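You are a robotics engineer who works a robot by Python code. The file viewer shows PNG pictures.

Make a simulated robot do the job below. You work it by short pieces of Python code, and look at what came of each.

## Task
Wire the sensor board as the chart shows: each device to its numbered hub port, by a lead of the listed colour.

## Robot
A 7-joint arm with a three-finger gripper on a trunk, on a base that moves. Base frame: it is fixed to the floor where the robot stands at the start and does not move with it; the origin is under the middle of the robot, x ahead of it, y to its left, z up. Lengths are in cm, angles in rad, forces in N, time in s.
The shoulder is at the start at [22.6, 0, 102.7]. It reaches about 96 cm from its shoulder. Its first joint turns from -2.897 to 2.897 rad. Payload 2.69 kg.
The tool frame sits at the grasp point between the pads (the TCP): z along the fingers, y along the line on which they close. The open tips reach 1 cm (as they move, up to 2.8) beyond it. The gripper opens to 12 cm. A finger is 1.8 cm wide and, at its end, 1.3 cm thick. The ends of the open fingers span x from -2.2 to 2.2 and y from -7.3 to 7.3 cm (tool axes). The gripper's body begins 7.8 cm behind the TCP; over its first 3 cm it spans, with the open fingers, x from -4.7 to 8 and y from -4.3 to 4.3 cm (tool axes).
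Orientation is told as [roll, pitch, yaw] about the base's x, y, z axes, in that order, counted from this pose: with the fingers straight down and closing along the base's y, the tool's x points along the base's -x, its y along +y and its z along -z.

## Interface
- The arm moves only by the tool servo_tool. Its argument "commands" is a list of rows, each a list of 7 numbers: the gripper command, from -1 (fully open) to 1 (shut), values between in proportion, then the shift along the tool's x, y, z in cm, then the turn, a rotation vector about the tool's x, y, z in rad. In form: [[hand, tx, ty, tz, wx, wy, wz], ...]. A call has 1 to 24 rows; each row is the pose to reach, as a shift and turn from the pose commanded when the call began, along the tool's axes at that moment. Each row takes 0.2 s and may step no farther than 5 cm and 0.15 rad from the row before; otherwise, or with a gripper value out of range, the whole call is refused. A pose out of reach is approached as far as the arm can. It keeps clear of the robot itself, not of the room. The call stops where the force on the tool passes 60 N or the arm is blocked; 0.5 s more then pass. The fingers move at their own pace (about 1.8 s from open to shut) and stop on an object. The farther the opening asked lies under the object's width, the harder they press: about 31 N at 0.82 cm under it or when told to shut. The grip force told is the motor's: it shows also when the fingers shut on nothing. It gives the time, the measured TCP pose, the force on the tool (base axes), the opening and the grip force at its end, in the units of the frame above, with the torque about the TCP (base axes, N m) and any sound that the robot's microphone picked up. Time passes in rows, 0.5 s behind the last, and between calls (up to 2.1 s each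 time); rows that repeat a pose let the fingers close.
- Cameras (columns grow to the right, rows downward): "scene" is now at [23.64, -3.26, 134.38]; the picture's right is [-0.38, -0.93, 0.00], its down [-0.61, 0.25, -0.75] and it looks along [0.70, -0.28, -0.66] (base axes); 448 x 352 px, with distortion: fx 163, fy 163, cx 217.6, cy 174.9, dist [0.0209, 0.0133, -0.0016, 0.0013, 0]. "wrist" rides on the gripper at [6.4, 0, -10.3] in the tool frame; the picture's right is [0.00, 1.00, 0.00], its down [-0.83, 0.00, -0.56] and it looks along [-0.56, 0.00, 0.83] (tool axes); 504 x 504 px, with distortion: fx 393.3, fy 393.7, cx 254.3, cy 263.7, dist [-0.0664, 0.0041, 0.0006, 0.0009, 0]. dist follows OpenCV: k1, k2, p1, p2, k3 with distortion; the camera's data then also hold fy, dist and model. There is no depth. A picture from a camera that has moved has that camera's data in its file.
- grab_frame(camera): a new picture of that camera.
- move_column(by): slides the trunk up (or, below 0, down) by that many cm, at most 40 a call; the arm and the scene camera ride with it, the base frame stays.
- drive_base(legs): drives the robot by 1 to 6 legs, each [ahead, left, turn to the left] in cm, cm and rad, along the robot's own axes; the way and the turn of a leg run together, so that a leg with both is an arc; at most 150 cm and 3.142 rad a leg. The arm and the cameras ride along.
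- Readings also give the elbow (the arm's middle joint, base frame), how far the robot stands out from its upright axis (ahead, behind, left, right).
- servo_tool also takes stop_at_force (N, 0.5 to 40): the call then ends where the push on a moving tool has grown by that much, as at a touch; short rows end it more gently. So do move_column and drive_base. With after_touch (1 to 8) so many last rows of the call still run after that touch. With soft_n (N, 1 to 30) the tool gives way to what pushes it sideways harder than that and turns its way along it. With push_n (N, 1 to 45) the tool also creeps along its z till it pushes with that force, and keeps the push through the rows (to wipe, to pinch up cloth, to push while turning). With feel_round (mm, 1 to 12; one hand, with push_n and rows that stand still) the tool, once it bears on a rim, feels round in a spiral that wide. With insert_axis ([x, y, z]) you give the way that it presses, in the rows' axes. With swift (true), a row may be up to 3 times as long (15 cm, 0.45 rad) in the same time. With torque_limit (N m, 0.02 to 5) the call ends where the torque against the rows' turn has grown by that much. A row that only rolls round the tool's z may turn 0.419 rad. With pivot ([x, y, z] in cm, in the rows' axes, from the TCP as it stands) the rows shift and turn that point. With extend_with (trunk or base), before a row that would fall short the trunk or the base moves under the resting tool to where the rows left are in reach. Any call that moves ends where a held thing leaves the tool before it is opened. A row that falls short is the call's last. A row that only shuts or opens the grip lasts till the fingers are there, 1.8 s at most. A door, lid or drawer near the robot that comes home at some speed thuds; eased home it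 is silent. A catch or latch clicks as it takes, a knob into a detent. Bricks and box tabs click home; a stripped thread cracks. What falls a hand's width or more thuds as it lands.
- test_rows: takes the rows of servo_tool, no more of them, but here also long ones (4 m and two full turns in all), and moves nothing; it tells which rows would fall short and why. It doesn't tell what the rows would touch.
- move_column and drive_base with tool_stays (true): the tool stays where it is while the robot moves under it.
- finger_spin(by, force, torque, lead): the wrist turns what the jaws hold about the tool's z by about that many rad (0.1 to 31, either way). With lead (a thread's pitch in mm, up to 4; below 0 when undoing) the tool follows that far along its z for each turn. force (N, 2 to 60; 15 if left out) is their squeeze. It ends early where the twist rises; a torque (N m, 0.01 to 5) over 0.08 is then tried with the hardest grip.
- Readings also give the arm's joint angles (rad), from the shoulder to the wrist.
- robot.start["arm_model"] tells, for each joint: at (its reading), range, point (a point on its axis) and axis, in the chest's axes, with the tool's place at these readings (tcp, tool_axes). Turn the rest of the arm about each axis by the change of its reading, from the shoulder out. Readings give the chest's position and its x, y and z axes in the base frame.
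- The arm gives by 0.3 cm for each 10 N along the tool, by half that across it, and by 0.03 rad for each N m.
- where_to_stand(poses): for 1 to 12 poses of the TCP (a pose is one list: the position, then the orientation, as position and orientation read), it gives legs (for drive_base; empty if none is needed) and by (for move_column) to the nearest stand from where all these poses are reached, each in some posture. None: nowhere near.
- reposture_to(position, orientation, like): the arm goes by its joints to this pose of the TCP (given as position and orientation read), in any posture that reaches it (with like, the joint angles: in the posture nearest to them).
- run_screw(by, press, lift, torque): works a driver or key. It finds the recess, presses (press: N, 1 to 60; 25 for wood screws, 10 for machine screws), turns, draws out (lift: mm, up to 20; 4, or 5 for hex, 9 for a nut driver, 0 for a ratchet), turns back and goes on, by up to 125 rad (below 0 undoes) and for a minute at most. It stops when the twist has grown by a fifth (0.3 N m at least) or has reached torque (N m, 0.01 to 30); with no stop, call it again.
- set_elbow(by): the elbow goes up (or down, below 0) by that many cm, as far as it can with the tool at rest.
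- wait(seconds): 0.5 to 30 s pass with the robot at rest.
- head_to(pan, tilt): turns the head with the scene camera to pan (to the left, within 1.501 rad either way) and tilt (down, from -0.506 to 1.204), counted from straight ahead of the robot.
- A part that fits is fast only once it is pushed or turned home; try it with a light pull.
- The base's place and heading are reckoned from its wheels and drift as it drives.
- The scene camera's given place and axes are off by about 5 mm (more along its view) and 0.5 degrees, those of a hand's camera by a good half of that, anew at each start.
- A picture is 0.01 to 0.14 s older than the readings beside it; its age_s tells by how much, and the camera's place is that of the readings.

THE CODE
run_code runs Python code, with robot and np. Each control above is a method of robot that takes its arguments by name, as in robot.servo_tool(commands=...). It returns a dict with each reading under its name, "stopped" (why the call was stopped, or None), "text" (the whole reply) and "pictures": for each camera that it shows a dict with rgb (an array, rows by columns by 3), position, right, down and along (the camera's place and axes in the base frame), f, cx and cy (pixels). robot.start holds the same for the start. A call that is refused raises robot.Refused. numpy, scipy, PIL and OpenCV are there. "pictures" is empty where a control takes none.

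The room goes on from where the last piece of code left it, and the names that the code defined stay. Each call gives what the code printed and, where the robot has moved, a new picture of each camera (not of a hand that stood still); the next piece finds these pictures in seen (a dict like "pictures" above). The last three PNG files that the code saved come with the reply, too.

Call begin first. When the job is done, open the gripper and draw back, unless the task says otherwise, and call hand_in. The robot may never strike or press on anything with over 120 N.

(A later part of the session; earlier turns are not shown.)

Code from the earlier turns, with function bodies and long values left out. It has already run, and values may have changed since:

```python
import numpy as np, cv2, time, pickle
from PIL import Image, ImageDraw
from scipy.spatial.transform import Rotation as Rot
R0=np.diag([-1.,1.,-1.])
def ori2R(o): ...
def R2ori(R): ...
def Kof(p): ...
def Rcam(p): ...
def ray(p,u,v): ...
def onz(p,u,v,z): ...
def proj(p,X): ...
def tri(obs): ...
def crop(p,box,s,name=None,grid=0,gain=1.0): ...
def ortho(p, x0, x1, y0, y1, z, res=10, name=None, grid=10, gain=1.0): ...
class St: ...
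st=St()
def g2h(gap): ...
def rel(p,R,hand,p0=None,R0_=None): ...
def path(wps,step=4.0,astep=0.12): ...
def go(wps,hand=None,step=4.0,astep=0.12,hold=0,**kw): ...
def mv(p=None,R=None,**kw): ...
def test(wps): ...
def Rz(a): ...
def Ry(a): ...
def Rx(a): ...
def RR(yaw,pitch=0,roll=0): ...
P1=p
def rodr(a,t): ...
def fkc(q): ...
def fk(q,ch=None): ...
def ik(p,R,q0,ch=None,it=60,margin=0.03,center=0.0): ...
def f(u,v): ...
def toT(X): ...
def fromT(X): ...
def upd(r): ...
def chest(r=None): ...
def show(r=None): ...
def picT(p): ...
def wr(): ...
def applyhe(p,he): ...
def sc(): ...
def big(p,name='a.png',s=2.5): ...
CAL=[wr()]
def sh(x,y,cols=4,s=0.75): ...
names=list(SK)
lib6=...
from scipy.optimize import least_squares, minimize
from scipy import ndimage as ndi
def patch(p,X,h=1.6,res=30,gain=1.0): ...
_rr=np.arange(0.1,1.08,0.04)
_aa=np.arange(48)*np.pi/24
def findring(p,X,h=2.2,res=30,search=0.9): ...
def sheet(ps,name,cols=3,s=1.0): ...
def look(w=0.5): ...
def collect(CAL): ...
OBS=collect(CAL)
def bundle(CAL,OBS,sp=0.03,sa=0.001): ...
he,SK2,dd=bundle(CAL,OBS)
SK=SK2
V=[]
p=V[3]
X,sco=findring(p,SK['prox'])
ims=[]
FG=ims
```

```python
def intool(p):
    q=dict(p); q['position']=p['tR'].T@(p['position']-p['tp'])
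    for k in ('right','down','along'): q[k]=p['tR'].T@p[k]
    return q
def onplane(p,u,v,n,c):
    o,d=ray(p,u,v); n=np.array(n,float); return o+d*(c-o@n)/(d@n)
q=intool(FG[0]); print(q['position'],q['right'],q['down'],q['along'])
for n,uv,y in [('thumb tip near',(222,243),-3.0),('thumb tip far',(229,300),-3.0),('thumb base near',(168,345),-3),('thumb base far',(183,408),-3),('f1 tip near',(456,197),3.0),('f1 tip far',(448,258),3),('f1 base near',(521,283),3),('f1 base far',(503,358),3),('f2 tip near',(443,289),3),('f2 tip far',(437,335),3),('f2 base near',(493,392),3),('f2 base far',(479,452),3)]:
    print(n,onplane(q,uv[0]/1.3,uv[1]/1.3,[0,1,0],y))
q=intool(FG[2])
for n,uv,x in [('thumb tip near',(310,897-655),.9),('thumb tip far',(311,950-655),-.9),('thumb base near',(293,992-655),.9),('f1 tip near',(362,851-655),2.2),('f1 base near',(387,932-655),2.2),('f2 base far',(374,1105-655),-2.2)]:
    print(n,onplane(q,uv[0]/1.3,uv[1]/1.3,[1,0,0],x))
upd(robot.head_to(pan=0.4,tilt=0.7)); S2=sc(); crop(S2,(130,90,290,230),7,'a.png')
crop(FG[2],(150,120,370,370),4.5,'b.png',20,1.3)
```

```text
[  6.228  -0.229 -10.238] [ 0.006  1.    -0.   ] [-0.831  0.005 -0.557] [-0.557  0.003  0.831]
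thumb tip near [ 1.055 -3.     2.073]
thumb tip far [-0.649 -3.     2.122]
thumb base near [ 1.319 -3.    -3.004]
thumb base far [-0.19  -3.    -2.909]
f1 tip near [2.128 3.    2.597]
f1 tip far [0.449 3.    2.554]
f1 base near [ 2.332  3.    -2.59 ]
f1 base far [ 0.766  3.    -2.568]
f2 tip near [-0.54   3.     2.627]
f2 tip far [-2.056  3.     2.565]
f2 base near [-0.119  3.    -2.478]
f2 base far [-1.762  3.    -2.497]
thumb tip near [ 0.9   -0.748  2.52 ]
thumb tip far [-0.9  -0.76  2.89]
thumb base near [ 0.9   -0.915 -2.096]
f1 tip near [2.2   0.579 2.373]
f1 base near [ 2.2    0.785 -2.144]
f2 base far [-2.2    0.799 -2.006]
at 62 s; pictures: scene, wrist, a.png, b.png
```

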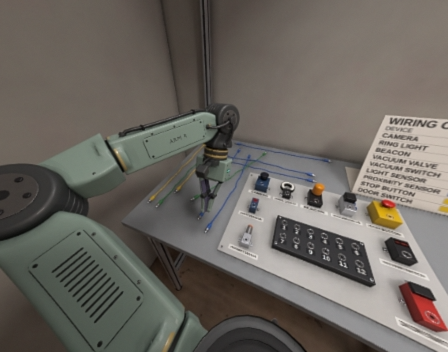

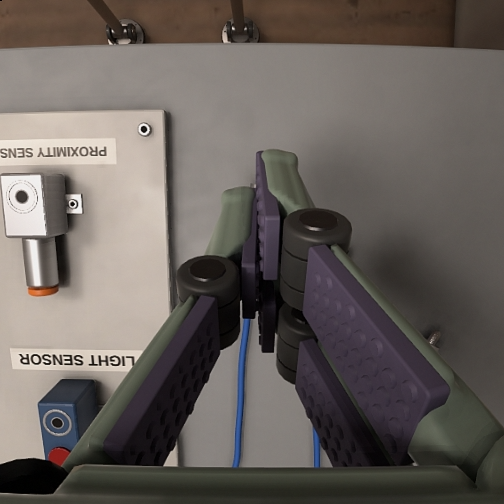

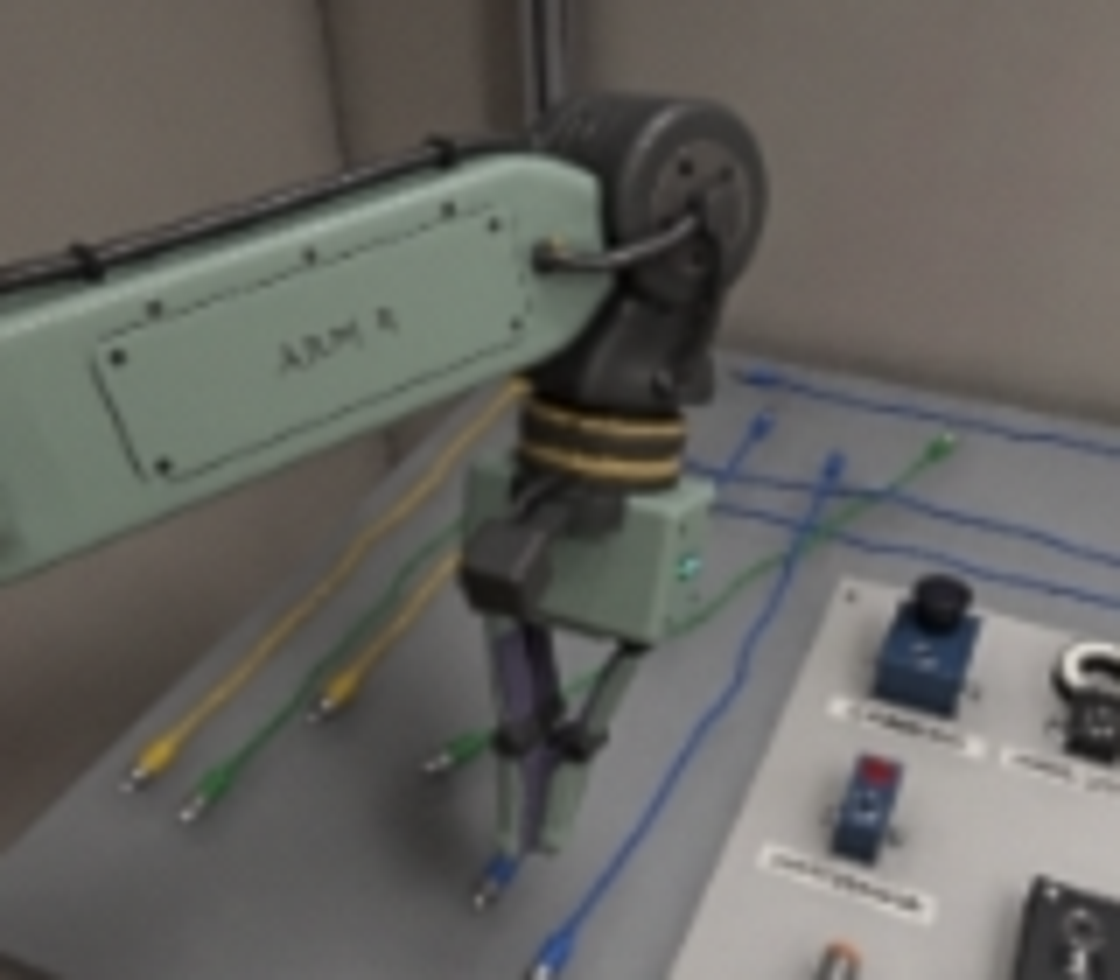

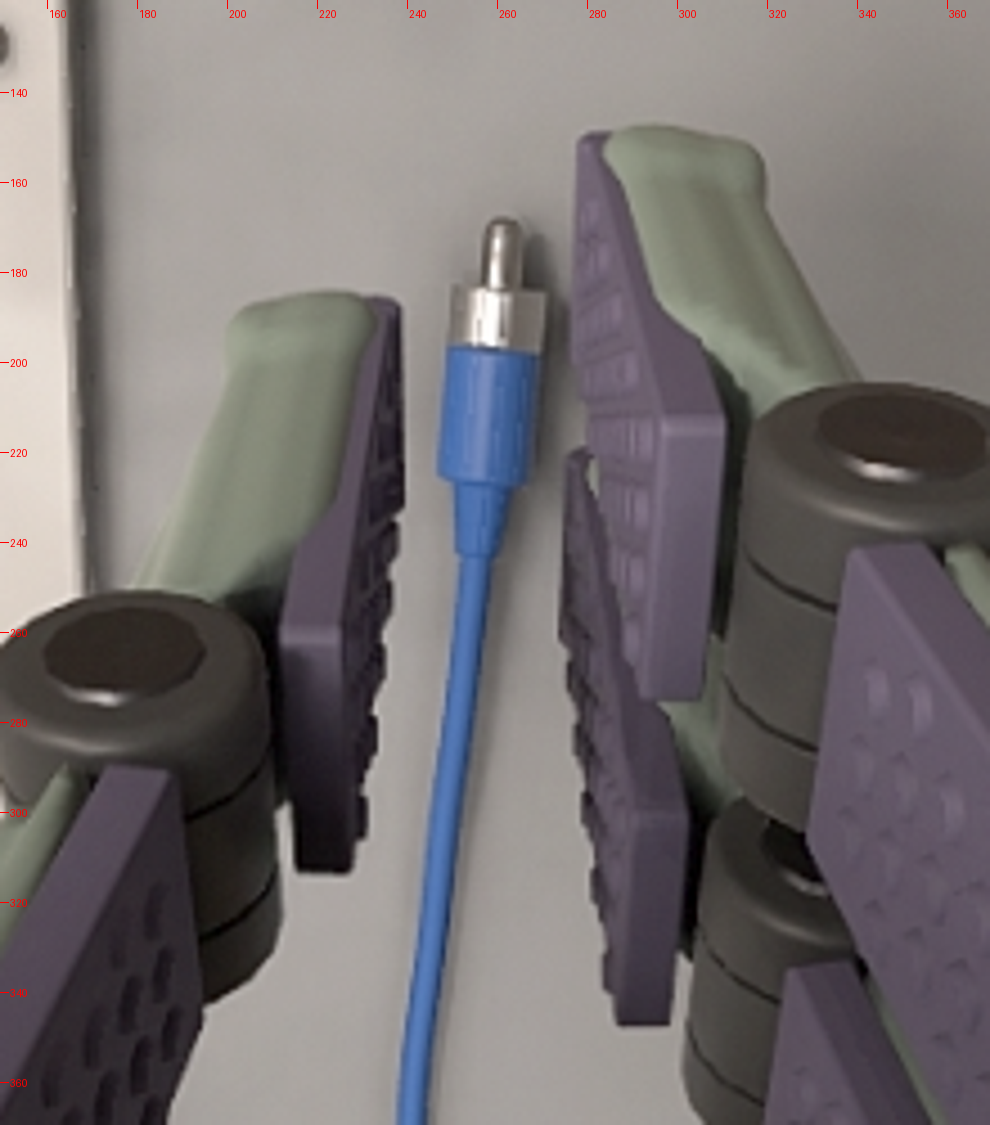

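```python
r=go([([6,-21,92],RR(0))],hand=g2h(1.3)); show()
r=mv([6,-21,89.0]); upd(robot.wait(seconds=0.5)); show()
r=mv([6,-21,87.2],step=0.1,stop_at_force=2.5); show()
upd(robot.wait(seconds=0.5)); show(); T1=wr()
r=mv(st.p+[0,0,2]); show()
```

```text
t 63.0 p [  5.54 -21.21  92.13] ori [ 0.004 -0.002  0.002] F [-0.  -0.3 -0.4] T [ 0.04 -0.04 -0.02] gap 1.28 gf 0.0
   q [-1.979, 1.765, 1.297, 2.211, -1.887, -1.669, -0.272] elb [-29.8 -14.9 111.1] trunk 0.4 STOP None
t 64.1 p [  5.89 -21.02  89.18] ori [0.004 0.002 0.004] F [ 0.6 -0.5 -0.6] T [ 0.03 -0.03  0.01] gap 1.28 gf 0.2
   q [-1.965, 1.726, 1.365, 2.229, -1.815, -1.639, -0.286] elb [-29.3 -14.3 109.6] trunk 0.4 STOP None
   + mean force [0.32, -0.21, -0.2]
STOPPED: stopped in row 15: the force on the tool changed by as much as was asked; the commanded pose now lies on the row's line, as far along as the tool got
t 67.6 p [  6.13 -20.98  87.71] ori [0.004 0.002 0.004] F [-0.4  0.4  0.6] T [-0.02  0.02  0.  ] gap 1.28 gf 0.1
   q [-1.962, 1.707, 1.396, 2.234, -1.78, -1.625, -0.29] elb [-29.4 -14.3 108.6] trunk 0.4 STOP stopped in row 15: the force on the tool changed by as much as was asked; the commanded pose now lies on the row's line, as far along as the tool got
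   + stopped in row 15 the force on the tool changed by as much as was asked; the commanded pose now lies on the row's line, as far along as the tool got
t 68.1 p [  6.13 -20.98  87.71] ori [0.004 0.002 0.004] F [-0.6 -1.   0.1] T [-0.02  0.02  0.02] gap 1.28 gf 0.1
   q [-1.962, 1.707, 1.396, 2.234, -1.78, -1.625, -0.29] elb [-29.4 -14.3 108.6] trunk 0.4 STOP None
   + mean force [-0.08, 0.02, 0.35]
t 68.7 p [  6.09 -20.76  89.62] ori [0.004 0.002 0.004] F [ 0.8  0.3 -0.4] T [0.01 0.01 0.  ] gap 1.28 gf 0.0
   q [-1.958, 1.724, 1.353, 2.215, -1.82, -1.653, -0.283] elb [-29.  -14.1 109.5] trunk 0.4 STOP None
at 69 s; pictures: scene, wrist
```

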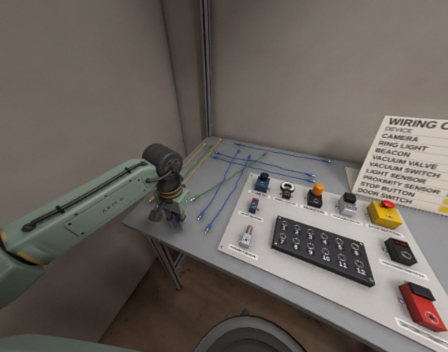

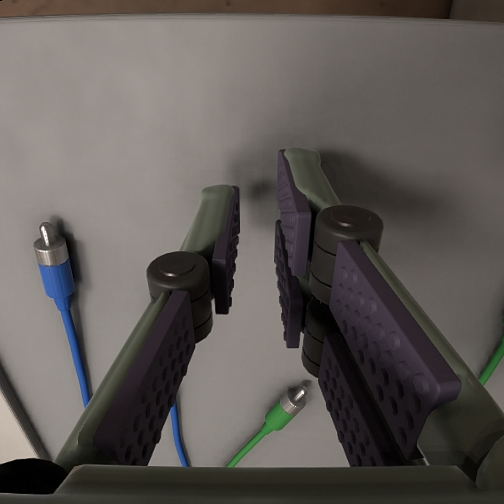

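```python
upd(robot.wait(seconds=0.5)); C=[st.p.copy(),st.R.copy()]
def raw(p,R=None,step=4,hold=0):
    R=C[1] if R is None else R; p=np.array(p,float)
    n=int(max(1,np.ceil(np.linalg.norm(p-C[0])/step)))
    rows=[rel(C[0]+(p-C[0])*(i+1)/n,R,st.hand,C[0],C[1]) for i in range(n)]; rows+=[rows[-1]]*hold
    upd(robot.servo_tool(commands=rows)); C[0]=p;C[1]=R
    e0=st.p-p; upd(robot.wait(seconds=0.5)); e1=st.p-p; upd(robot.wait(seconds=1.0)); e2=st.p-p
    print(p.round(2),e0.round(2),e1.round(2),e2.round(2),Rot.from_matrix(st.R@R.T).as_rotvec())
p0=C[0].copy()
raw(p0+[0,0,5]); raw(p0+[3,-8,5]); raw(p0+[3,-8,2]); raw(p0+[3,-7.8,2]); raw(p0+[3,-8,2]); raw(p0+[3.2,-8,2]); raw(p0+[3,-8,2]);raw(p0+[3,-8,6],hold=3);raw(p0+[3,-8,2],step=0.4)
```

```text
[  6.08 -20.78  94.64] [ 0.15 -0.11  0.01] [ 0.12 -0.14 -0.01] [ 0.12 -0.14 -0.01] [0. 0. 0.]
[  9.08 -28.78  94.64] [-0.11  0.03  0.33] [-0.09 -0.01  0.32] [-0.09  0.01  0.32] [ 0.001  0.001 -0.001]
[  9.08 -28.78  91.64] [-0.    0.06  0.41] [-0.03  0.07  0.46] [-0.02  0.07  0.46] [ 0.001  0.001 -0.001]
[  9.08 -28.58  91.64] [ 0.08 -0.18  0.25] [ 0.09 -0.18  0.25] [ 0.09 -0.18  0.26] [ 0.001  0.001 -0.001]
[  9.08 -28.78  91.64] [ 0.07 -0.07  0.33] [ 0.08 -0.06  0.32] [ 0.08 -0.06  0.32] [ 0.001  0.001 -0.001]
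[  9.28 -28.78  91.64] [-0.01 -0.19  0.26] [-0.02 -0.18  0.27] [-0.02 -0.18  0.27] [ 0.001  0.001 -0.001]
[  9.08 -28.78  91.64] [ 0.08 -0.02  0.14] [ 0.04 -0.02  0.21] [ 0.04 -0.02  0.21] [ 0.001  0.001 -0.001]
[  9.08 -28.78  95.64] [-0.06  0.18 -0.04] [-0.04  0.2  -0.06] [-0.05  0.2  -0.06] [ 0.001  0.001 -0.001]
[  9.08 -28.78  91.64] [-0.01 -0.19  0.24] [-0.02 -0.2   0.25] [-0.02 -0.2   0.26] [ 0.001  0.001 -0.001]
at 90 s; pictures: scene, wrist
```

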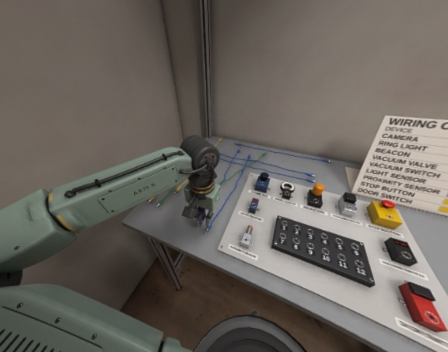

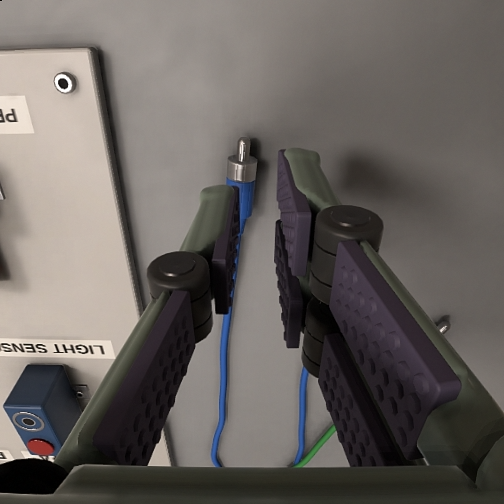

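```python
lib7=r'''
def resetC(): st.Cp=st.p.copy(); st.CR=st.R.copy()
def rel(p,R,hand,p0=None,Rb=None):
    p0=st.Cp if p0 is None else p0; Rb=st.CR if Rb is None else Rb
    return [float(hand)]+[float(x) for x in Rb.T@(np.array(p)-p0)]+[float(x) for x in Rot.from_matrix(Rb.T@R).as_rotvec()]
def path(wps,step=4.0,astep=0.12):
    out=[];p=st.Cp;R=st.CR
    for p1,R1 in wps:
        p1=np.array(p1,float); R1=R if R1 is None else R1
        w=Rot.from_matrix(R.T@R1).as_rotvec()
        n=max(1,int(np.ceil(max(np.linalg.norm(p1-p)/step,np.linalg.norm(w)/astep)-1e-9)))
        for i in range(1,n+1): out.append((p+(p1-p)*i/n,R@Rot.from_rotvec(w*i/n).as_matrix()))
        p,R=p1,R1
    return out
def go(wps,hand=None,step=4.0,astep=0.12,hold=0,quiet=False,**kw):
    if hand is not None: st.hand=hand
    P=path(wps,step,astep); P+=[P[-1]]*hold
    i=0
    while i<len(P):
        n=min(24 if len(P)-i<=24 else 20,len(P)-i)
        while n>1 and np.linalg.norm(Rot.from_matrix(st.CR.T@P[i+n-1][1]).as_rotvec())>1.8: n-=1
        ch=P[i:i+n]; i+=n
        r=upd(robot.servo_tool(commands=[rel(p,R,st.hand) for p,R in ch],**kw)); r['ok']=False
        for k in r:
            if 'sound' in k or 'heard' in k or 'microphone' in k: print('   SOUND',k,r[k])
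        if r['stopped']:
            if not quiet: print('STOPPED:',r['stopped'][:150])
            resetC(); return r
        st.Cp,st.CR=ch[-1][0].copy(),ch[-1][1].copy()
        if 'push_n' in kw or 'soft_n' in kw: resetC(); r['ok']=True; continue
        e=np.linalg.norm(st.p-ch[-1][0]); ea=np.linalg.norm(Rot.from_matrix(st.R.T@ch[-1][1]).as_rotvec())
        if e>1.2 or ea>0.06:
            print('SHORT by',round(e,2),round(ea,3)); resetC(); return r
        r['ok']=True
    return r
def mv(p=None,R=None,**kw):
    return go([(st.Cp if p is None else p,R)],**kw)
def dm(d,**kw): return mv(st.Cp+np.array(d,float),**kw)
def grip(gap,hold=1):
    return mv(hand=1.0 if gap is None else g2h(gap),hold=hold)
def fine(p,R=None,tol=0.05,n=6,w=np.ones(3)):
    p=np.array(p,float)
    for i in range(n):
        e=(p-st.p)*w
        if np.abs(e).max()<tol: break
        Rn=None if R is None else R@st.R.T@st.CR
        r=mv(st.Cp+e*0.9,Rn,hold=1)
        if not r['ok']: break
    return p-st.p
def test(wps):
    r=robot.test_rows(commands=[rel(p,st.CR if R is None else R,st.hand) for p,R in wps]); print(r['text'][:330]); return r
def intool(p):
    q=dict(p); q['position']=p['tR'].T@(p['position']-p['tp'])
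    for k in ('right','down','along'): q[k]=p['tR'].T@p[k]
    return q
def onplane(p,u,v,n,c):
    o,d=ray(p,u,v); n=np.array(n,float); return o+d*(c-o@n)/(d@n)
'''
open('lib7.py','w').write(lib7); exec(lib7)
st.Cp=C[0]+[0,0,0.1]; st.CR=C[1]
G=np.array([10.1,-29.875,87.75]); RG=RR(-0.083)
mv(G+[0,0,1.6],RG,hand=g2h(2.8),hold=2); print(fine(G+[0,0,1.6])); p=wr(); 
ortho(p,5,17,-34,-25,85.78,60,'a.png',grid=1,gain=1.2)
show()
```

```text
[-0.069  0.025  0.06 ]
t 94.1 p [ 10.17 -29.9   89.29] ori [-0.003 -0.005 -0.077] F [-0.5 -0.1  0.1] T [-0.05  0.02 -0.01] gap 2.8 gf 0.1
   q [-1.759, 1.784, 1.358, 2.302, -1.873, -1.581, -0.483] elb [-22.4 -13.4 111.4] trunk 0.4 STOP None
   + ok True
at 94 s; pictures: scene, wrist, a.png
```

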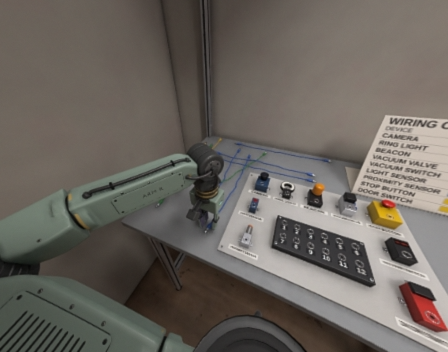

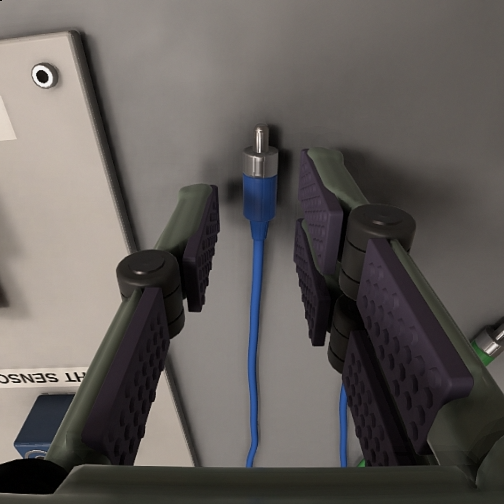

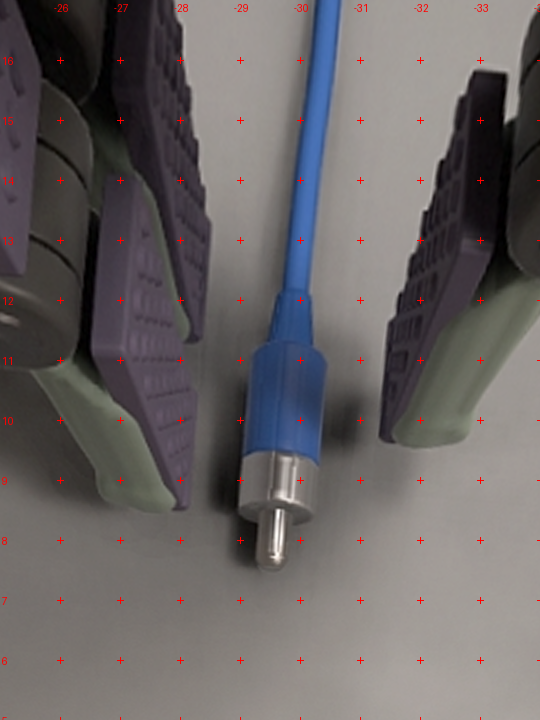

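```python
r=dm([0,0.12,-1.9],step=0.15,stop_at_force=3); show()
r=dm([0,0,0.08]); 
grip(0.9,hold=3); show(); A=look()
dm([1,0,6],step=1.5); show(); B=look()
upd(robot.head_to(pan=0.3,tilt=0.8)); S2=sc()
sheet([crop(A,(150,80,370,330),3,None,20,1.3),crop(B,(150,80,370,330),3,None,20,1.3)],'a.png',2)
crop(S2,(110,80,290,240),6,'b.png')
```

```text
STOPPED: stopped in row 12: the force on the tool changed by as much as was asked; the commanded pose now lies on the row's line, as far along as the tool got
t 97.0 p [ 10.12 -29.79  87.84] ori [-0.003 -0.003 -0.079] F [ 0.1  0.8 -1. ] T [0.01 0.03 0.  ] gap 2.8 gf 0.2
   q [-1.758, 1.763, 1.393, 2.314, -1.833, -1.566, -0.49] elb [-22.  -13.4 110.5] trunk 0.5 STOP stopped in row 12: the force on the tool changed by as much as was asked; the commanded pose now lies on the row's line, as far along as the tool got
   + stopped in row 12 the force on the tool changed by as much as was asked; the commanded pose now lies on the row's line, as far along as the tool got
   + ok False
t 98.8 p [  9.91 -29.73  87.96] ori [-0.003 -0.005 -0.077] F [-0.1 -0.6  1.3] T [0.01 0.   0.04] gap 1.29 gf 14.0
   q [-1.763, 1.763, 1.389, 2.318, -1.834, -1.567, -0.487] elb [-22.4 -13.  110.5] trunk 0.5 STOP None
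   + mean force [-0.2, -0.03, -0.13]
   + ok True
t 101.5 p [ 11.18 -30.01  94.15] ori [-0.003 -0.005 -0.079] F [0.1 0.1 0. ] T [-0.02 -0.02  0.03] gap 1.29 gf 14.2
   q [-1.726, 1.833, 1.255, 2.229, -1.972, -1.646, -0.476] elb [-21.2 -13.9 113.3] trunk 0.5 STOP None
   + ok True
at 103 s; pictures: scene, wrist, a.png, b.png
```

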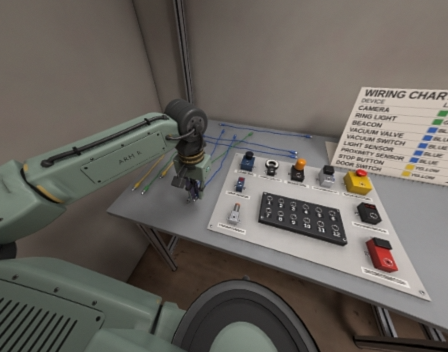

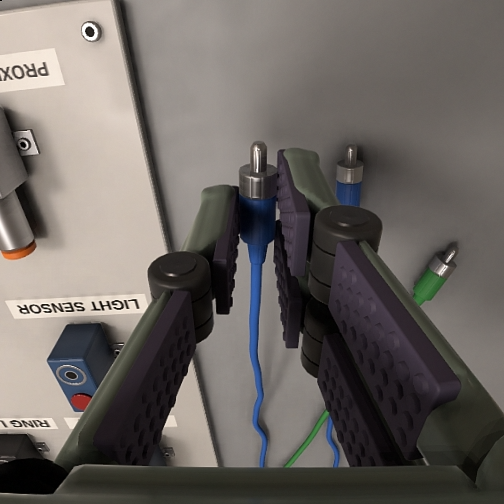

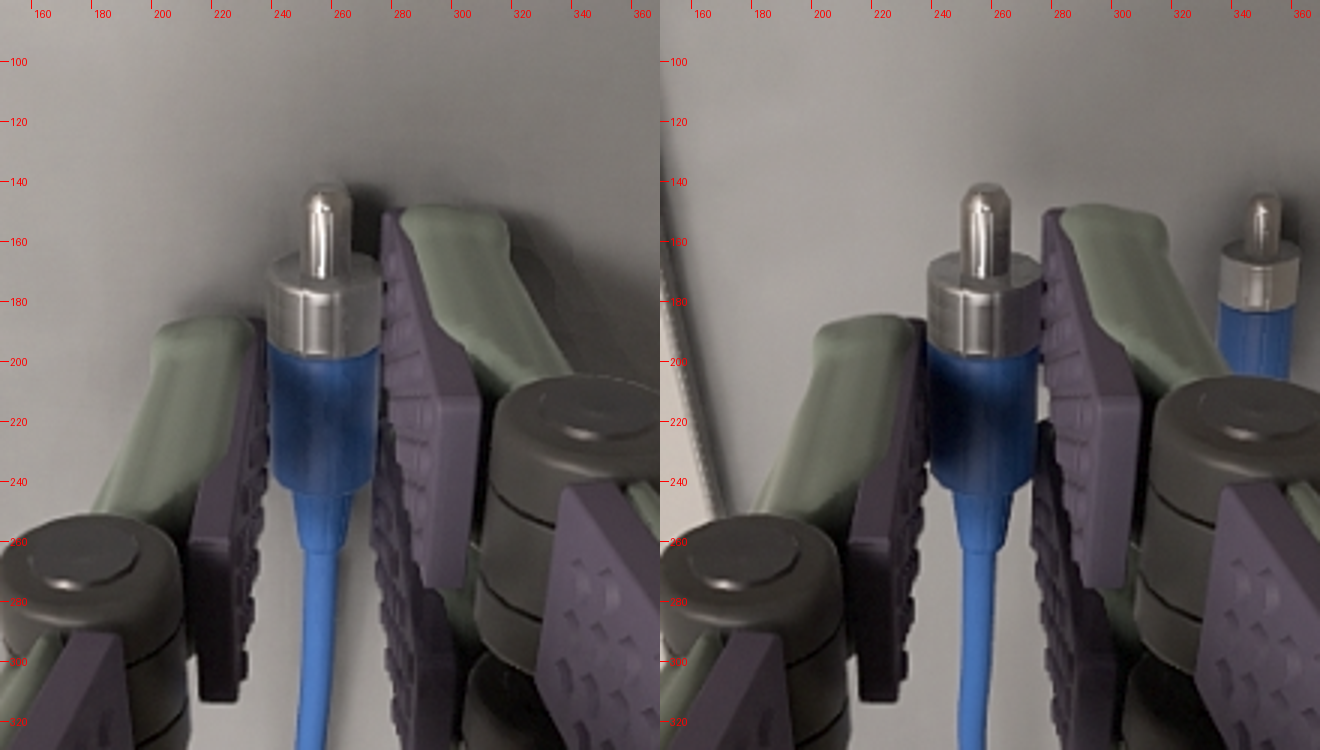

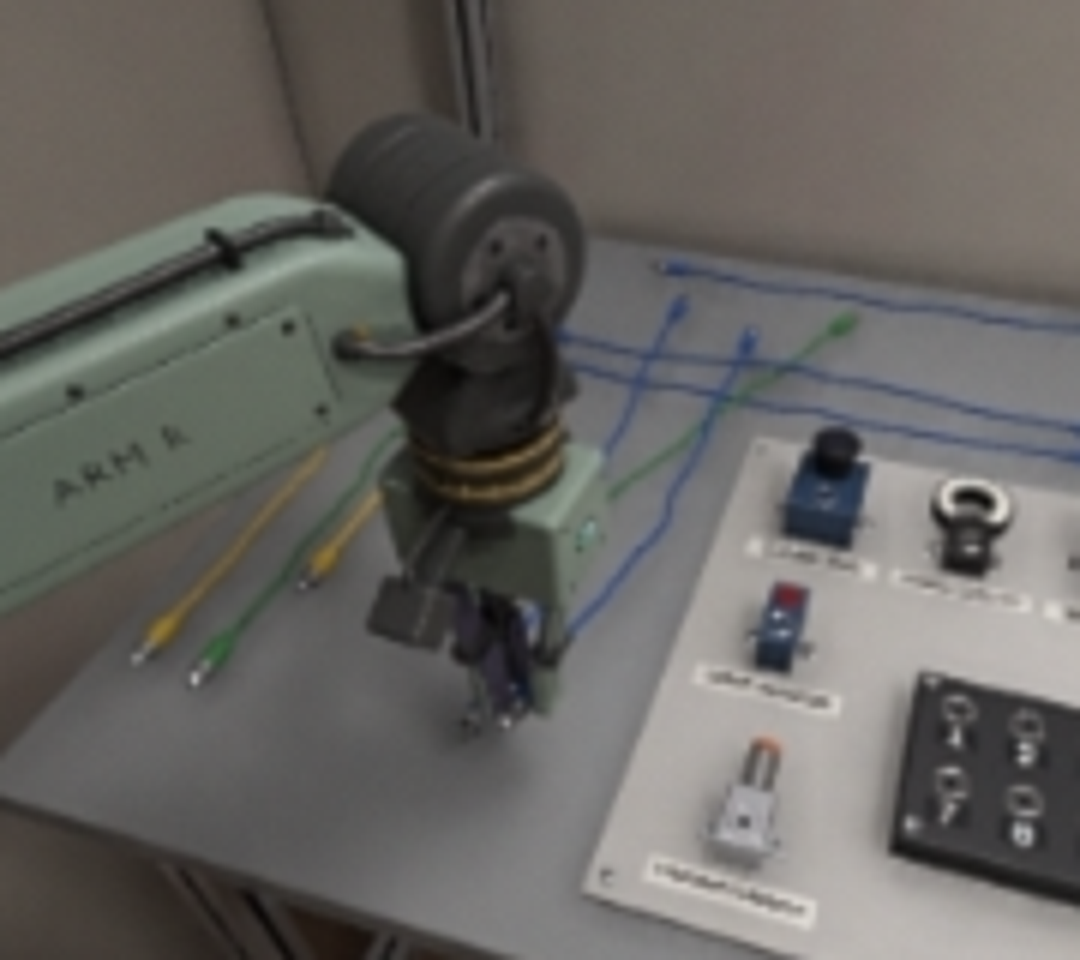

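```python
for uv in [(20,48),(250,43),(480,48)]: print(onz(V[3],*uv,85.15))
for uv in [(20,18),(250,14),(480,20)]: print(onz(T1,*uv,85.15))
r=upd(robot.drive_base(legs=[[-12,0,0]],tool_stays=True)); resetC(); show(); print(chest())
test([([-5,-29,90],RR(0)),([-4,-29,87.5],RR(0,0.5)),([-4,-29,86],RR(0,0.9))])
```

```text
[  0.153 -44.291  85.15 ]
[  0.188 -30.366  85.15 ]
[  0.182 -16.521  85.15 ]
[  0.095 -27.798  85.15 ]
[  0.093 -21.171  85.15 ]
[  0.035 -14.512  85.15 ]
t 106.1 p [ 10.96 -29.82  94.04] ori [-0.003 -0.005 -0.077] F [ 0.7 -0.1 -0.3] T [ 0.   -0.01  0.01] gap 1.29 gf 13.9
   q [-1.4, 1.85, 1.391, 1.883, -1.894, -1.646, -0.436] elb [-22.  -15.3 113.7] trunk 0.4 STOP None
(array([-40.992, -48.552, 103.17 ]), array([[ 1.   , -0.007, -0.001],
       [ 0.007,  1.   , -0.   ],
       [ 0.001,  0.   ,  1.   ]]))
every row is in reach
at 106 s; pictures: scene, wrist
```

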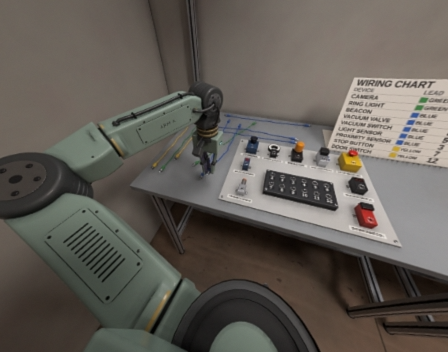

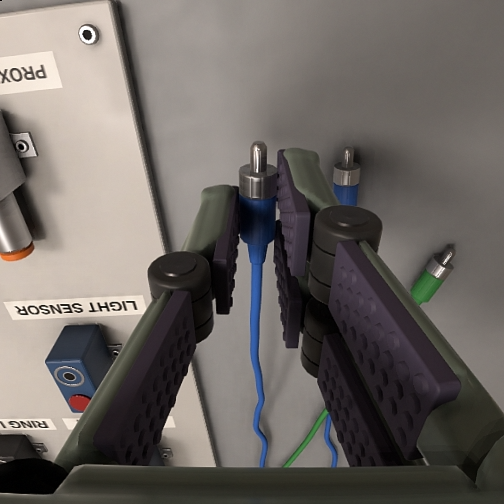

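```python
go([([8,-29.8,90.5],RR(0)),([-4.6,-29.8,89.5],RR(0))],step=1.5); 
mv([-4.6,-29.8,87.5],RR(0,-0.15),step=0.5,stop_at_force=3); show(); A=look()
grip(3.0,hold=3); B=look(1.5); show()
dm([0,0,5],step=1.5); Cc=look()
upd(robot.head_to(pan=0.5,tilt=0.9)); S2=sc()
sheet([A,B,Cc],'a.png',3)
crop(S2,(130,110,310,270),6,'b.png')
```

```text
t 110.8 p [ -4.5  -29.72  87.66] ori [-0.001 -0.153  0.   ] F [-0.  -0.4 -0.1] T [-0.04 -0.04  0.  ] gap 1.29 gf 13.7
   q [-1.939, 1.689, 1.344, 2.466, -1.745, -1.487, -0.539] elb [-40.8 -14.1 108.4] trunk 0.4 STOP None
   + ok True
t 114.8 p [ -4.49 -29.72  87.69] ori [-0.003 -0.153 -0.   ] F [ 0.7 -0.5 -0.7] T [-0.01 -0.    0.  ] gap 2.97 gf 0.1
   q [-1.939, 1.689, 1.342, 2.466, -1.745, -1.487, -0.539] elb [-40.8 -14.1 108.4] trunk 0.4 STOP None
   + mean force [-0.07, 0.03, -0.13]
at 118 s; pictures: scene, wrist, a.png, b.png
```

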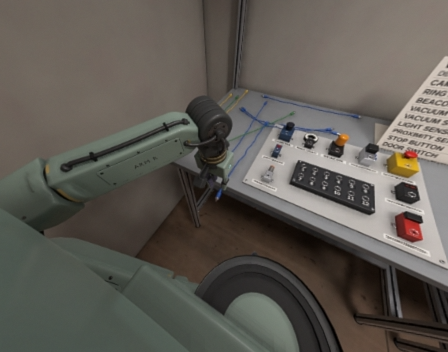

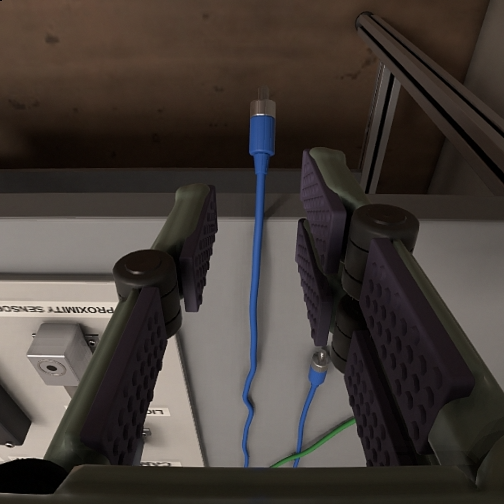

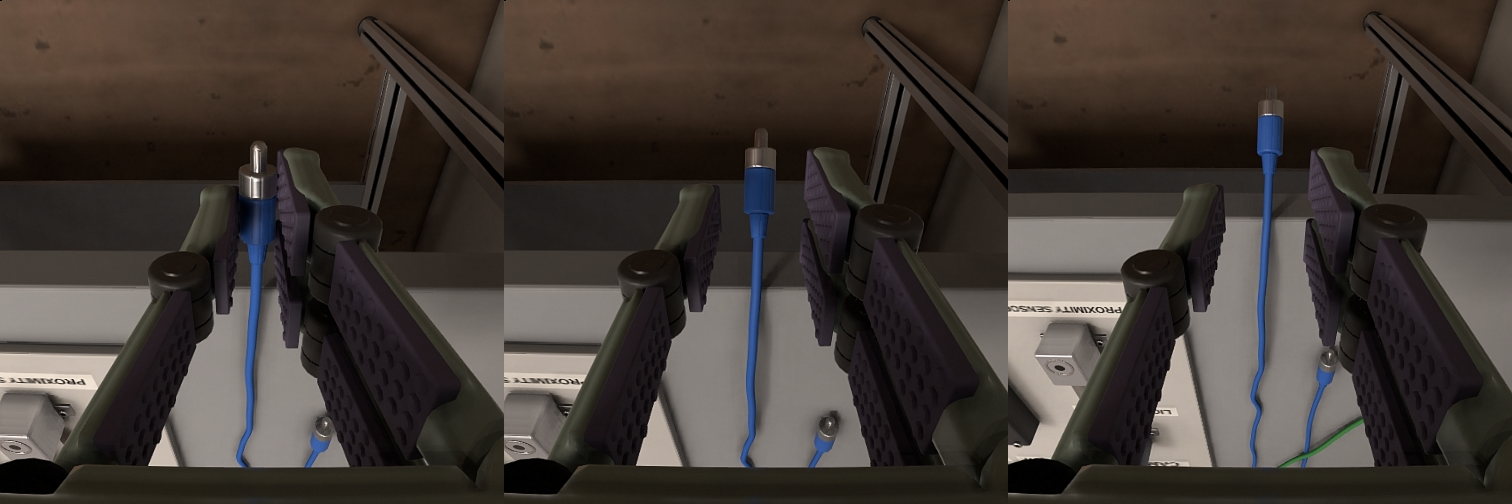

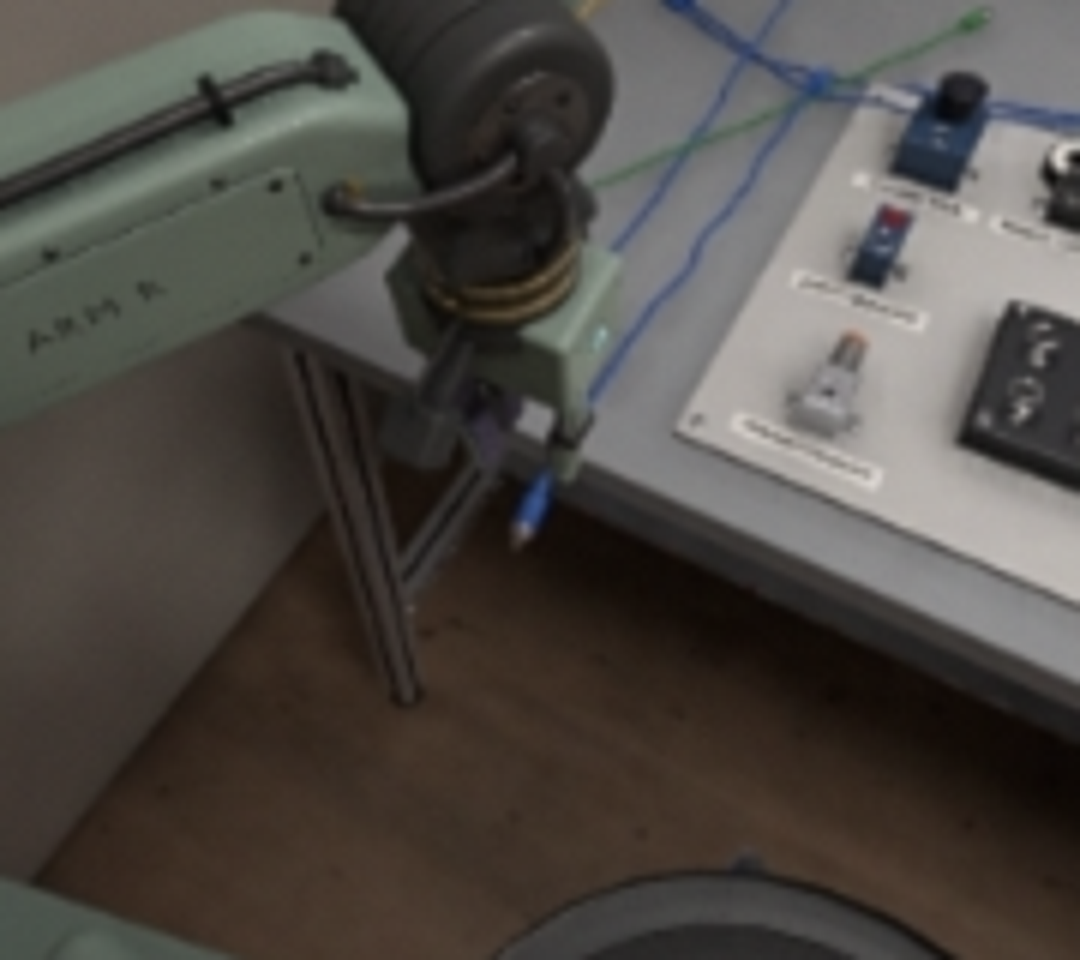

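```python
lib8=r'''
PL=dict(pin=0.95,col=1.75,bar=3.55,rel=4.55,r=0.65)
def chroma(rgb,col):
    a=rgb.astype(np.float32); R,G,B=a[...,0],a[...,1],a[...,2]; s=R+G+B+20
    if col=='b': c=B-R-0.04*s*0; ok=(B-R)/s>0.12
    elif col=='g': c=G-(R+B)/2; ok=(c/s>0.09)&(G>R*1.25)
    else: c=(R+G)/2-B-0.075*s*0.3; ok=(((R+G)/2-B)/s>0.22)&(G>0.62*R)
    return c,ok
def alpha(p,col):
    key='al'+col
    if key not in p:
        c,ok=chroma(p['rgb'],col)
        m=cv2.dilate(np.where(ok,cv2.GaussianBlur(c,(0,0),0.6),0).astype(np.float32),np.ones((5,5),np.uint8))
        near=cv2.dilate(ok.astype(np.uint8),np.ones((5,5),np.uint8))>0
        a=np.where(near,np.clip(c/np.maximum(m,8),0,1),0)
        a=np.clip((a-0.5)*1.6+0.5,0,1); a=np.where(cv2.erode(ok.astype(np.uint8),np.ones((5,5),np.uint8))>0,1,a)
        p[key]=a.astype(np.float32)
    return p[key]
_ca=np.arange(28)*2*np.pi/28
def circ(tip,a,s,r):
    e1=np.cross(a,[0.31,0.57,0.76]);e1/=np.linalg.norm(e1);e2=np.cross(a,e1)
    return tip-a*s+r*(np.outer(np.cos(_ca),e1)+np.outer(np.sin(_ca),e2))
def parts(tip,a):
    # a points toward the pin
    r=PL['r']
    return [(np.vstack([circ(tip,a,0.0,0.1),circ(tip,a,0.08,0.19),circ(tip,a,0.25,0.26),circ(tip,a,PL['pin'],0.26)]),0),
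      (np.vstack([circ(tip,a,PL['pin'],r),circ(tip,a,PL['col'],r)]),0),
      (np.vstack([circ(tip,a,PL['col'],r),circ(tip,a,PL['bar'],r)]),1),
      (np.vstack([circ(tip,a,PL['bar'],0.39),circ(tip,a,PL['rel'],0.29)]),1),
      (np.vstack([circ(tip,a,PL['rel'],0.21),circ(tip,a,PL['rel']+1.5,0.21)]),1)]
def sdpoly(h,G):
    e=np.roll(h,-1,0)-h; L=np.linalg.norm(e,axis=1); k=L>1e-4; n=np.stack([e[k,1],-e[k,0]],1)/L[k,None]
    if ((h.mean(0)-h[k])*n).sum(1).mean()>0: n=-n
    return (G@n.T-(h[k]*n).sum(1)).max(1)
def render(p,tip,a,G,soft=0.7):
    ps=parts(tip,a); front=(p['position']-(tip-a*PL['col']))@a>0
    out=np.zeros(len(G)); 
    for P,c in (ps[::-1] if front else ps):
        uv=proj(p,P); h=uv[cv2.convexHull(uv.astype(np.float32),returnPoints=False)[:,0]]
        w=1/(1+np.exp(np.clip(sdpoly(h,G)/soft*1.7,-30,30))); out=out*(1-w)+c*w if c==0 else np.minimum(1,out+w)
    return out
def unit(a): a=np.array(a,float); return a/np.linalg.norm(a)
def fitplug(views,col,tip,a,zfix=None,flat=False,prior=None,mask=None,levels=(4,1.5,0.6)):
    tip=np.array(tip,float);a=unit(a)
    for sg in levels:
        D=[]
        for p in views:
            P=np.vstack([circ(tip,a,0.6,0.9),circ(tip,a,PL['rel']+0.3,0.9)]); uv=proj(p,P)
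            h=uv[cv2.convexHull(uv.astype(np.float32),returnPoints=False)[:,0]]; m=2+2.5*sg
            lo=np.maximum(uv.min(0)-m,0).astype(int);hi=np.minimum(uv.max(0)+m,503).astype(int); stp=2 if sg>1 else 1
            U,Vv=np.meshgrid(np.arange(lo[0],hi[0]+1,stp),np.arange(lo[1],hi[1]+1,stp)); G=np.stack([U.ravel(),Vv.ravel()],1)
            G=G[sdpoly(h,G.astype(float))<m]
            if mask is not None: G=G[mask(p,G)]
            al=alpha(p,col); al=cv2.GaussianBlur(al,(0,0),sg) if sg>1 else al
            D.append((p,G.astype(float),al[G[:,1],G[:,0]]))
        e1=unit(np.cross(a,[0,0,1.] if abs(a[2])<0.95 else [1.,0,0]));e2=np.cross(a,e1);c0=tip-a*2.65;a0=a
        def un(x):
            aa=unit(a0+x[3]*e1+x[4]*e2); return c0+x[:3]+aa*2.65,aa
        def res(x):
            t,aa=un(x); r=[render(p,t,aa,G,max(sg,0.5))-v for p,G,v in D]
            if zfix is not None: r.append([(t[2]-aa[2]*2.3-zfix)*30])
            if flat: r.append([aa[2]*30])
            if prior is not None: r.append(prior(t,aa))
            return np.concatenate(r)
        o=least_squares(res,np.zeros(5),diff_step=None,x_scale=[1,1,1,.5,.5],max_nfev=25,loss='soft_l1',f_scale=0.4,jac=lambda x:np.stack([(res(x+d)-res(x-d))/0.02 for d in np.eye(5)*0.01],1))
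        tip,a=un(o.x)
    n=sum(v.sum() for _,_,v in D)
    return tip,a,float((o.fun**2).sum()/max(n,1))
def overlay(p,tip,a,size=420,gain=1.4,m=14):
    uv=proj(p,np.vstack([circ(tip,a,0,.9),circ(tip,a,5,.9)])); c=(uv.min(0)+uv.max(0))/2; h=int((uv.max(0)-uv.min(0)).max()/2+m)
    box=(int(c[0])-h,int(c[1])-h,int(c[0])+h,int(c[1])+h); s=size/(2*h)
    im=crop(p,box,s,gain=gain).resize((size,size)); d=ImageDraw.Draw(im)
    for P,_ in parts(tip,a)[:4]:
        uv=proj(p,P); hh=uv[cv2.convexHull(uv.astype(np.float32),returnPoints=False)[:,0]]; q=[tuple(x) for x in (hh-box[:2]+.5)*s]
        d.line(q+q[:1],fill=(255,0,0))
    return im
'''
open('lib8.py','w').write(lib8); exec(lib8)
t0=time.time()
X1=tri([(B,761-504,128),(Cc,1271-1008,87)]); X2=tri([(B,759-504,238),(Cc,1268-1008,174)]); print(X1,X2)
tip,a,e=fitplug([B,Cc],'b',X1[0],X1[0]-X2[0]); print(tip,a,e,np.degrees(np.arcsin(-a[2])),time.time()-t0)
t2,a2,e2=fitplug([V[3],p],'b',[7.5,-29.65,85.8],[-1,0.08,0]); print(t2,a2,e2)
sheet([overlay(B,tip,a),overlay(Cc,tip,a),overlay(V[3],t2,a2),overlay(p,t2,a2)],'a.png',4)
for v in (B,Cc): print(fitplug([v],'b',tip,a))
```

```text
(array([ -4.723, -29.59 ,  79.317]), [0.03431029295449873, 0.034310292954494434]) (array([ -1.816, -29.725,  83.841]), [0.07603431063359749, 0.07603431063359548])
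[ -4.995 -29.614  80.352] [-0.722  0.027 -0.691] 0.03159750882830024 43.705451652390444 5.52051043510437
[  7.481 -29.535  85.804] [-0.995  0.087  0.052] 0.07041815409624301
(array([ -4.912, -29.594,  80.293]), array([-0.698,  0.024, -0.716]), 0.006903466502608152)
(array([ -4.838, -29.668,  79.961]), array([-0.711,  0.023, -0.703]), 0.007744908874863488)
at 118 s; pictures: a.png
```

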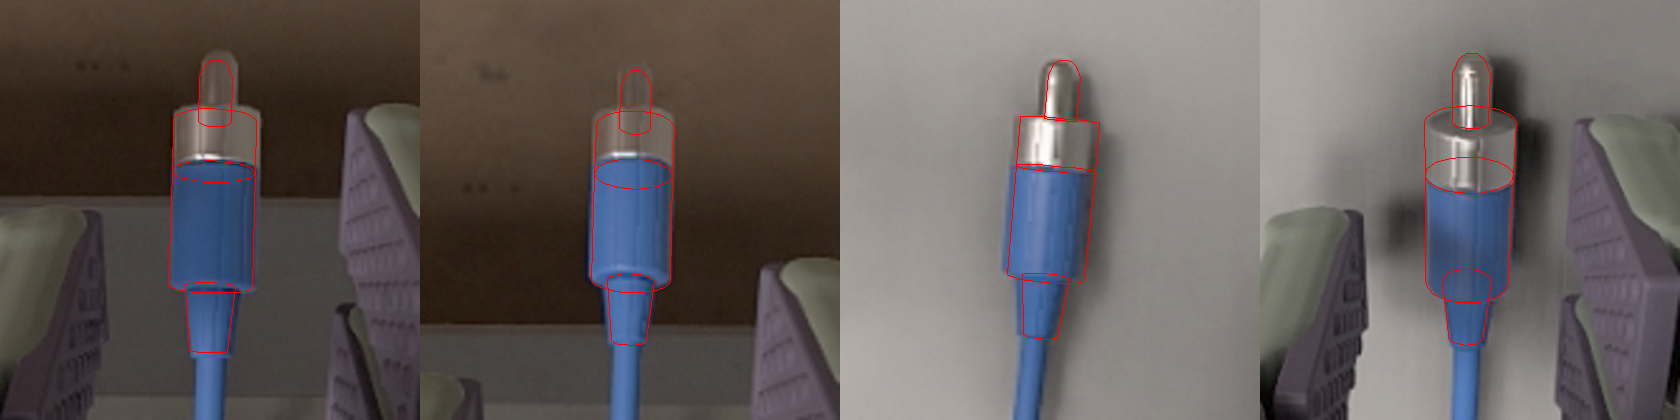

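```python
PL.update(pin=1.05,col=1.85,bar=3.65,rel=4.67)
tip,a,e=fitplug([B],'b',tip,a,levels=(1.5,0.6)); print(tip,a,e)
TIPZ=2.55
def graspR(a,tilt):
    # tool z leans by tilt from the vertical toward the plug's heading; camera on the pin's side
    yaw=np.arctan2(-a[1],-a[0]); return Rz(yaw)@Ry(tilt)@R0
Rg=graspR(a,0.1); c=tip-a*2.75
G=c-Rg@np.array([0,0,1.6]); print(G,R2ori(Rg))
mv(G+[-0.5,0,5],Rg); mv(G,step=0.5,stop_at_force=3); print(fine(G,tol=0.08)); A=look()
grip(0.7,hold=3); show(); B2=look()
tt,aa,e=fitplug([intool(B2)],'b',B2['tR'].T@(tip-B2['tp']),B2['tR'].T@a); print(tt,aa,e, 'expected',B2['tR'].T@(tip-B2['tp']),B2['tR'].T@a)
sheet([crop(A,(150,80,370,300),2.5,None,0,1.3).resize((550,550)),overlay(intool(B2),tt,aa,550)],'a.png',2)
```

```text
[ -4.979 -29.592  80.217] [-0.697  0.024 -0.716] 0.006114092217376294
[ -2.901 -29.663  83.778] [-0.     0.1   -0.034]
[ 0.006 -0.018 -0.042]
t 125.6 p [ -2.91 -29.66  83.83] ori [-0.003  0.1   -0.033] F [-0.4 -0.4  0.4] T [-0.    0.01 -0.01] gap 1.28 gf 17.9
   q [-1.707, 1.738, 1.527, 2.3, -1.778, -1.576, -0.546] elb [-32.4 -12.8 109.8] trunk 0.4 STOP None
   + mean force [-0.05, 0.17, 0.08]
   + ok True
[ 2.248 -0.12   3.218] [ 0.716 -0.004  0.698] 0.015173951666659016 expected [1.703 0.006 3.802] [0.623 0.003 0.782]
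at 126 s; pictures: scene, wrist, a.png
```

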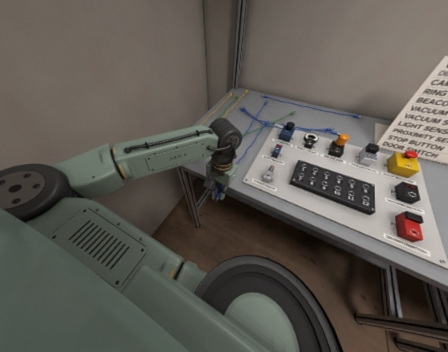

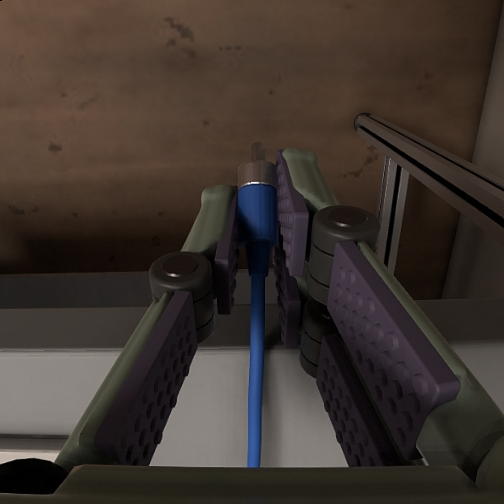

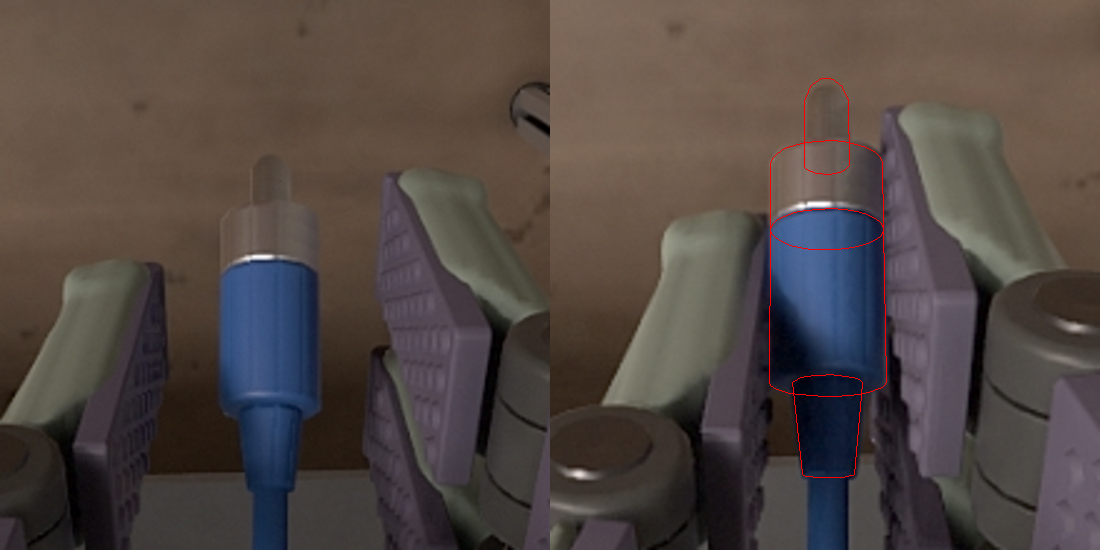

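```python
for vs,nm in [([A],'A'),([B],'B'),([Cc],'C'),([A,Cc],'AC'),([A,B,Cc],'ABC')]:
    t_,a_,e=fitplug(vs,'b',tip,a,levels=(1.5,0.6)); print(nm,t_,a_,round(e,4),'tool',A['tR'].T@(t_-A['tp']),A['tR'].T@a_)
sheet([overlay(v,t_,a_) for v in (A,B,Cc)]+[cv2.resize(np.dstack([alpha(intool(B2),'b')*255]*3).astype(np.uint8)[130:300,170:340],(420,420),interpolation=cv2.INTER_NEAREST)],'a.png',4)
print(B2['rgb'][225,232:284].T)
```

```text
A [ -5.216 -29.709  80.463] [-0.717  0.018 -0.697] 0.0074 tool [ 1.96  -0.119  3.581] [ 0.644 -0.003  0.765]
B [ -4.978 -29.592  80.216] [-0.697  0.024 -0.716] 0.0061 tool [1.703 0.006 3.803] [0.623 0.003 0.782]
C [ -4.889 -29.665  79.857] [-0.707  0.023 -0.707] 0.0071 tool [ 1.576 -0.063  4.151] [0.634 0.002 0.774]
AC [ -5.389 -29.701  80.687] [-0.776  0.019 -0.631] 0.0121 tool [ 2.155 -0.117  3.376] [ 0.709 -0.004  0.705]
ABC [ -5.426 -29.68   80.769] [-0.782  0.021 -0.623] 0.04 tool [ 2.201 -0.098  3.298] [ 0.716 -0.003  0.698]
[[ 42  24  16  13  14  13   5   3   3   1   0   1   2   4   4   6  12  14  19  25  30  32  35  35  37  37  37  31  26  29  33  29  28  26  25  20  16  13   9
   15  15   9   7   8  12  25  23  20  23  52  49  56]
 [ 35  18  12  10  12  10   4   3   3   2   1   3   4   7   8  12  21  26  32  38  44  48  52  53  57  59  60  54  49  52  55  51  49  46  45  40  35  29  24
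   31  29  20  15  13  16  26  21  15  16  44  40  46]
 [ 41  24  17  16  19  18  11   9   8   6   6  11  14  20  23  31  42  49  59  69  77  84  90  93  98 102 104  98  94  96  99  93  90  86  81  74  66  58  52
   59  56  45  36  33  33  38  27  17  18  50  49  55]]
at 126 s; pictures: a.png
```

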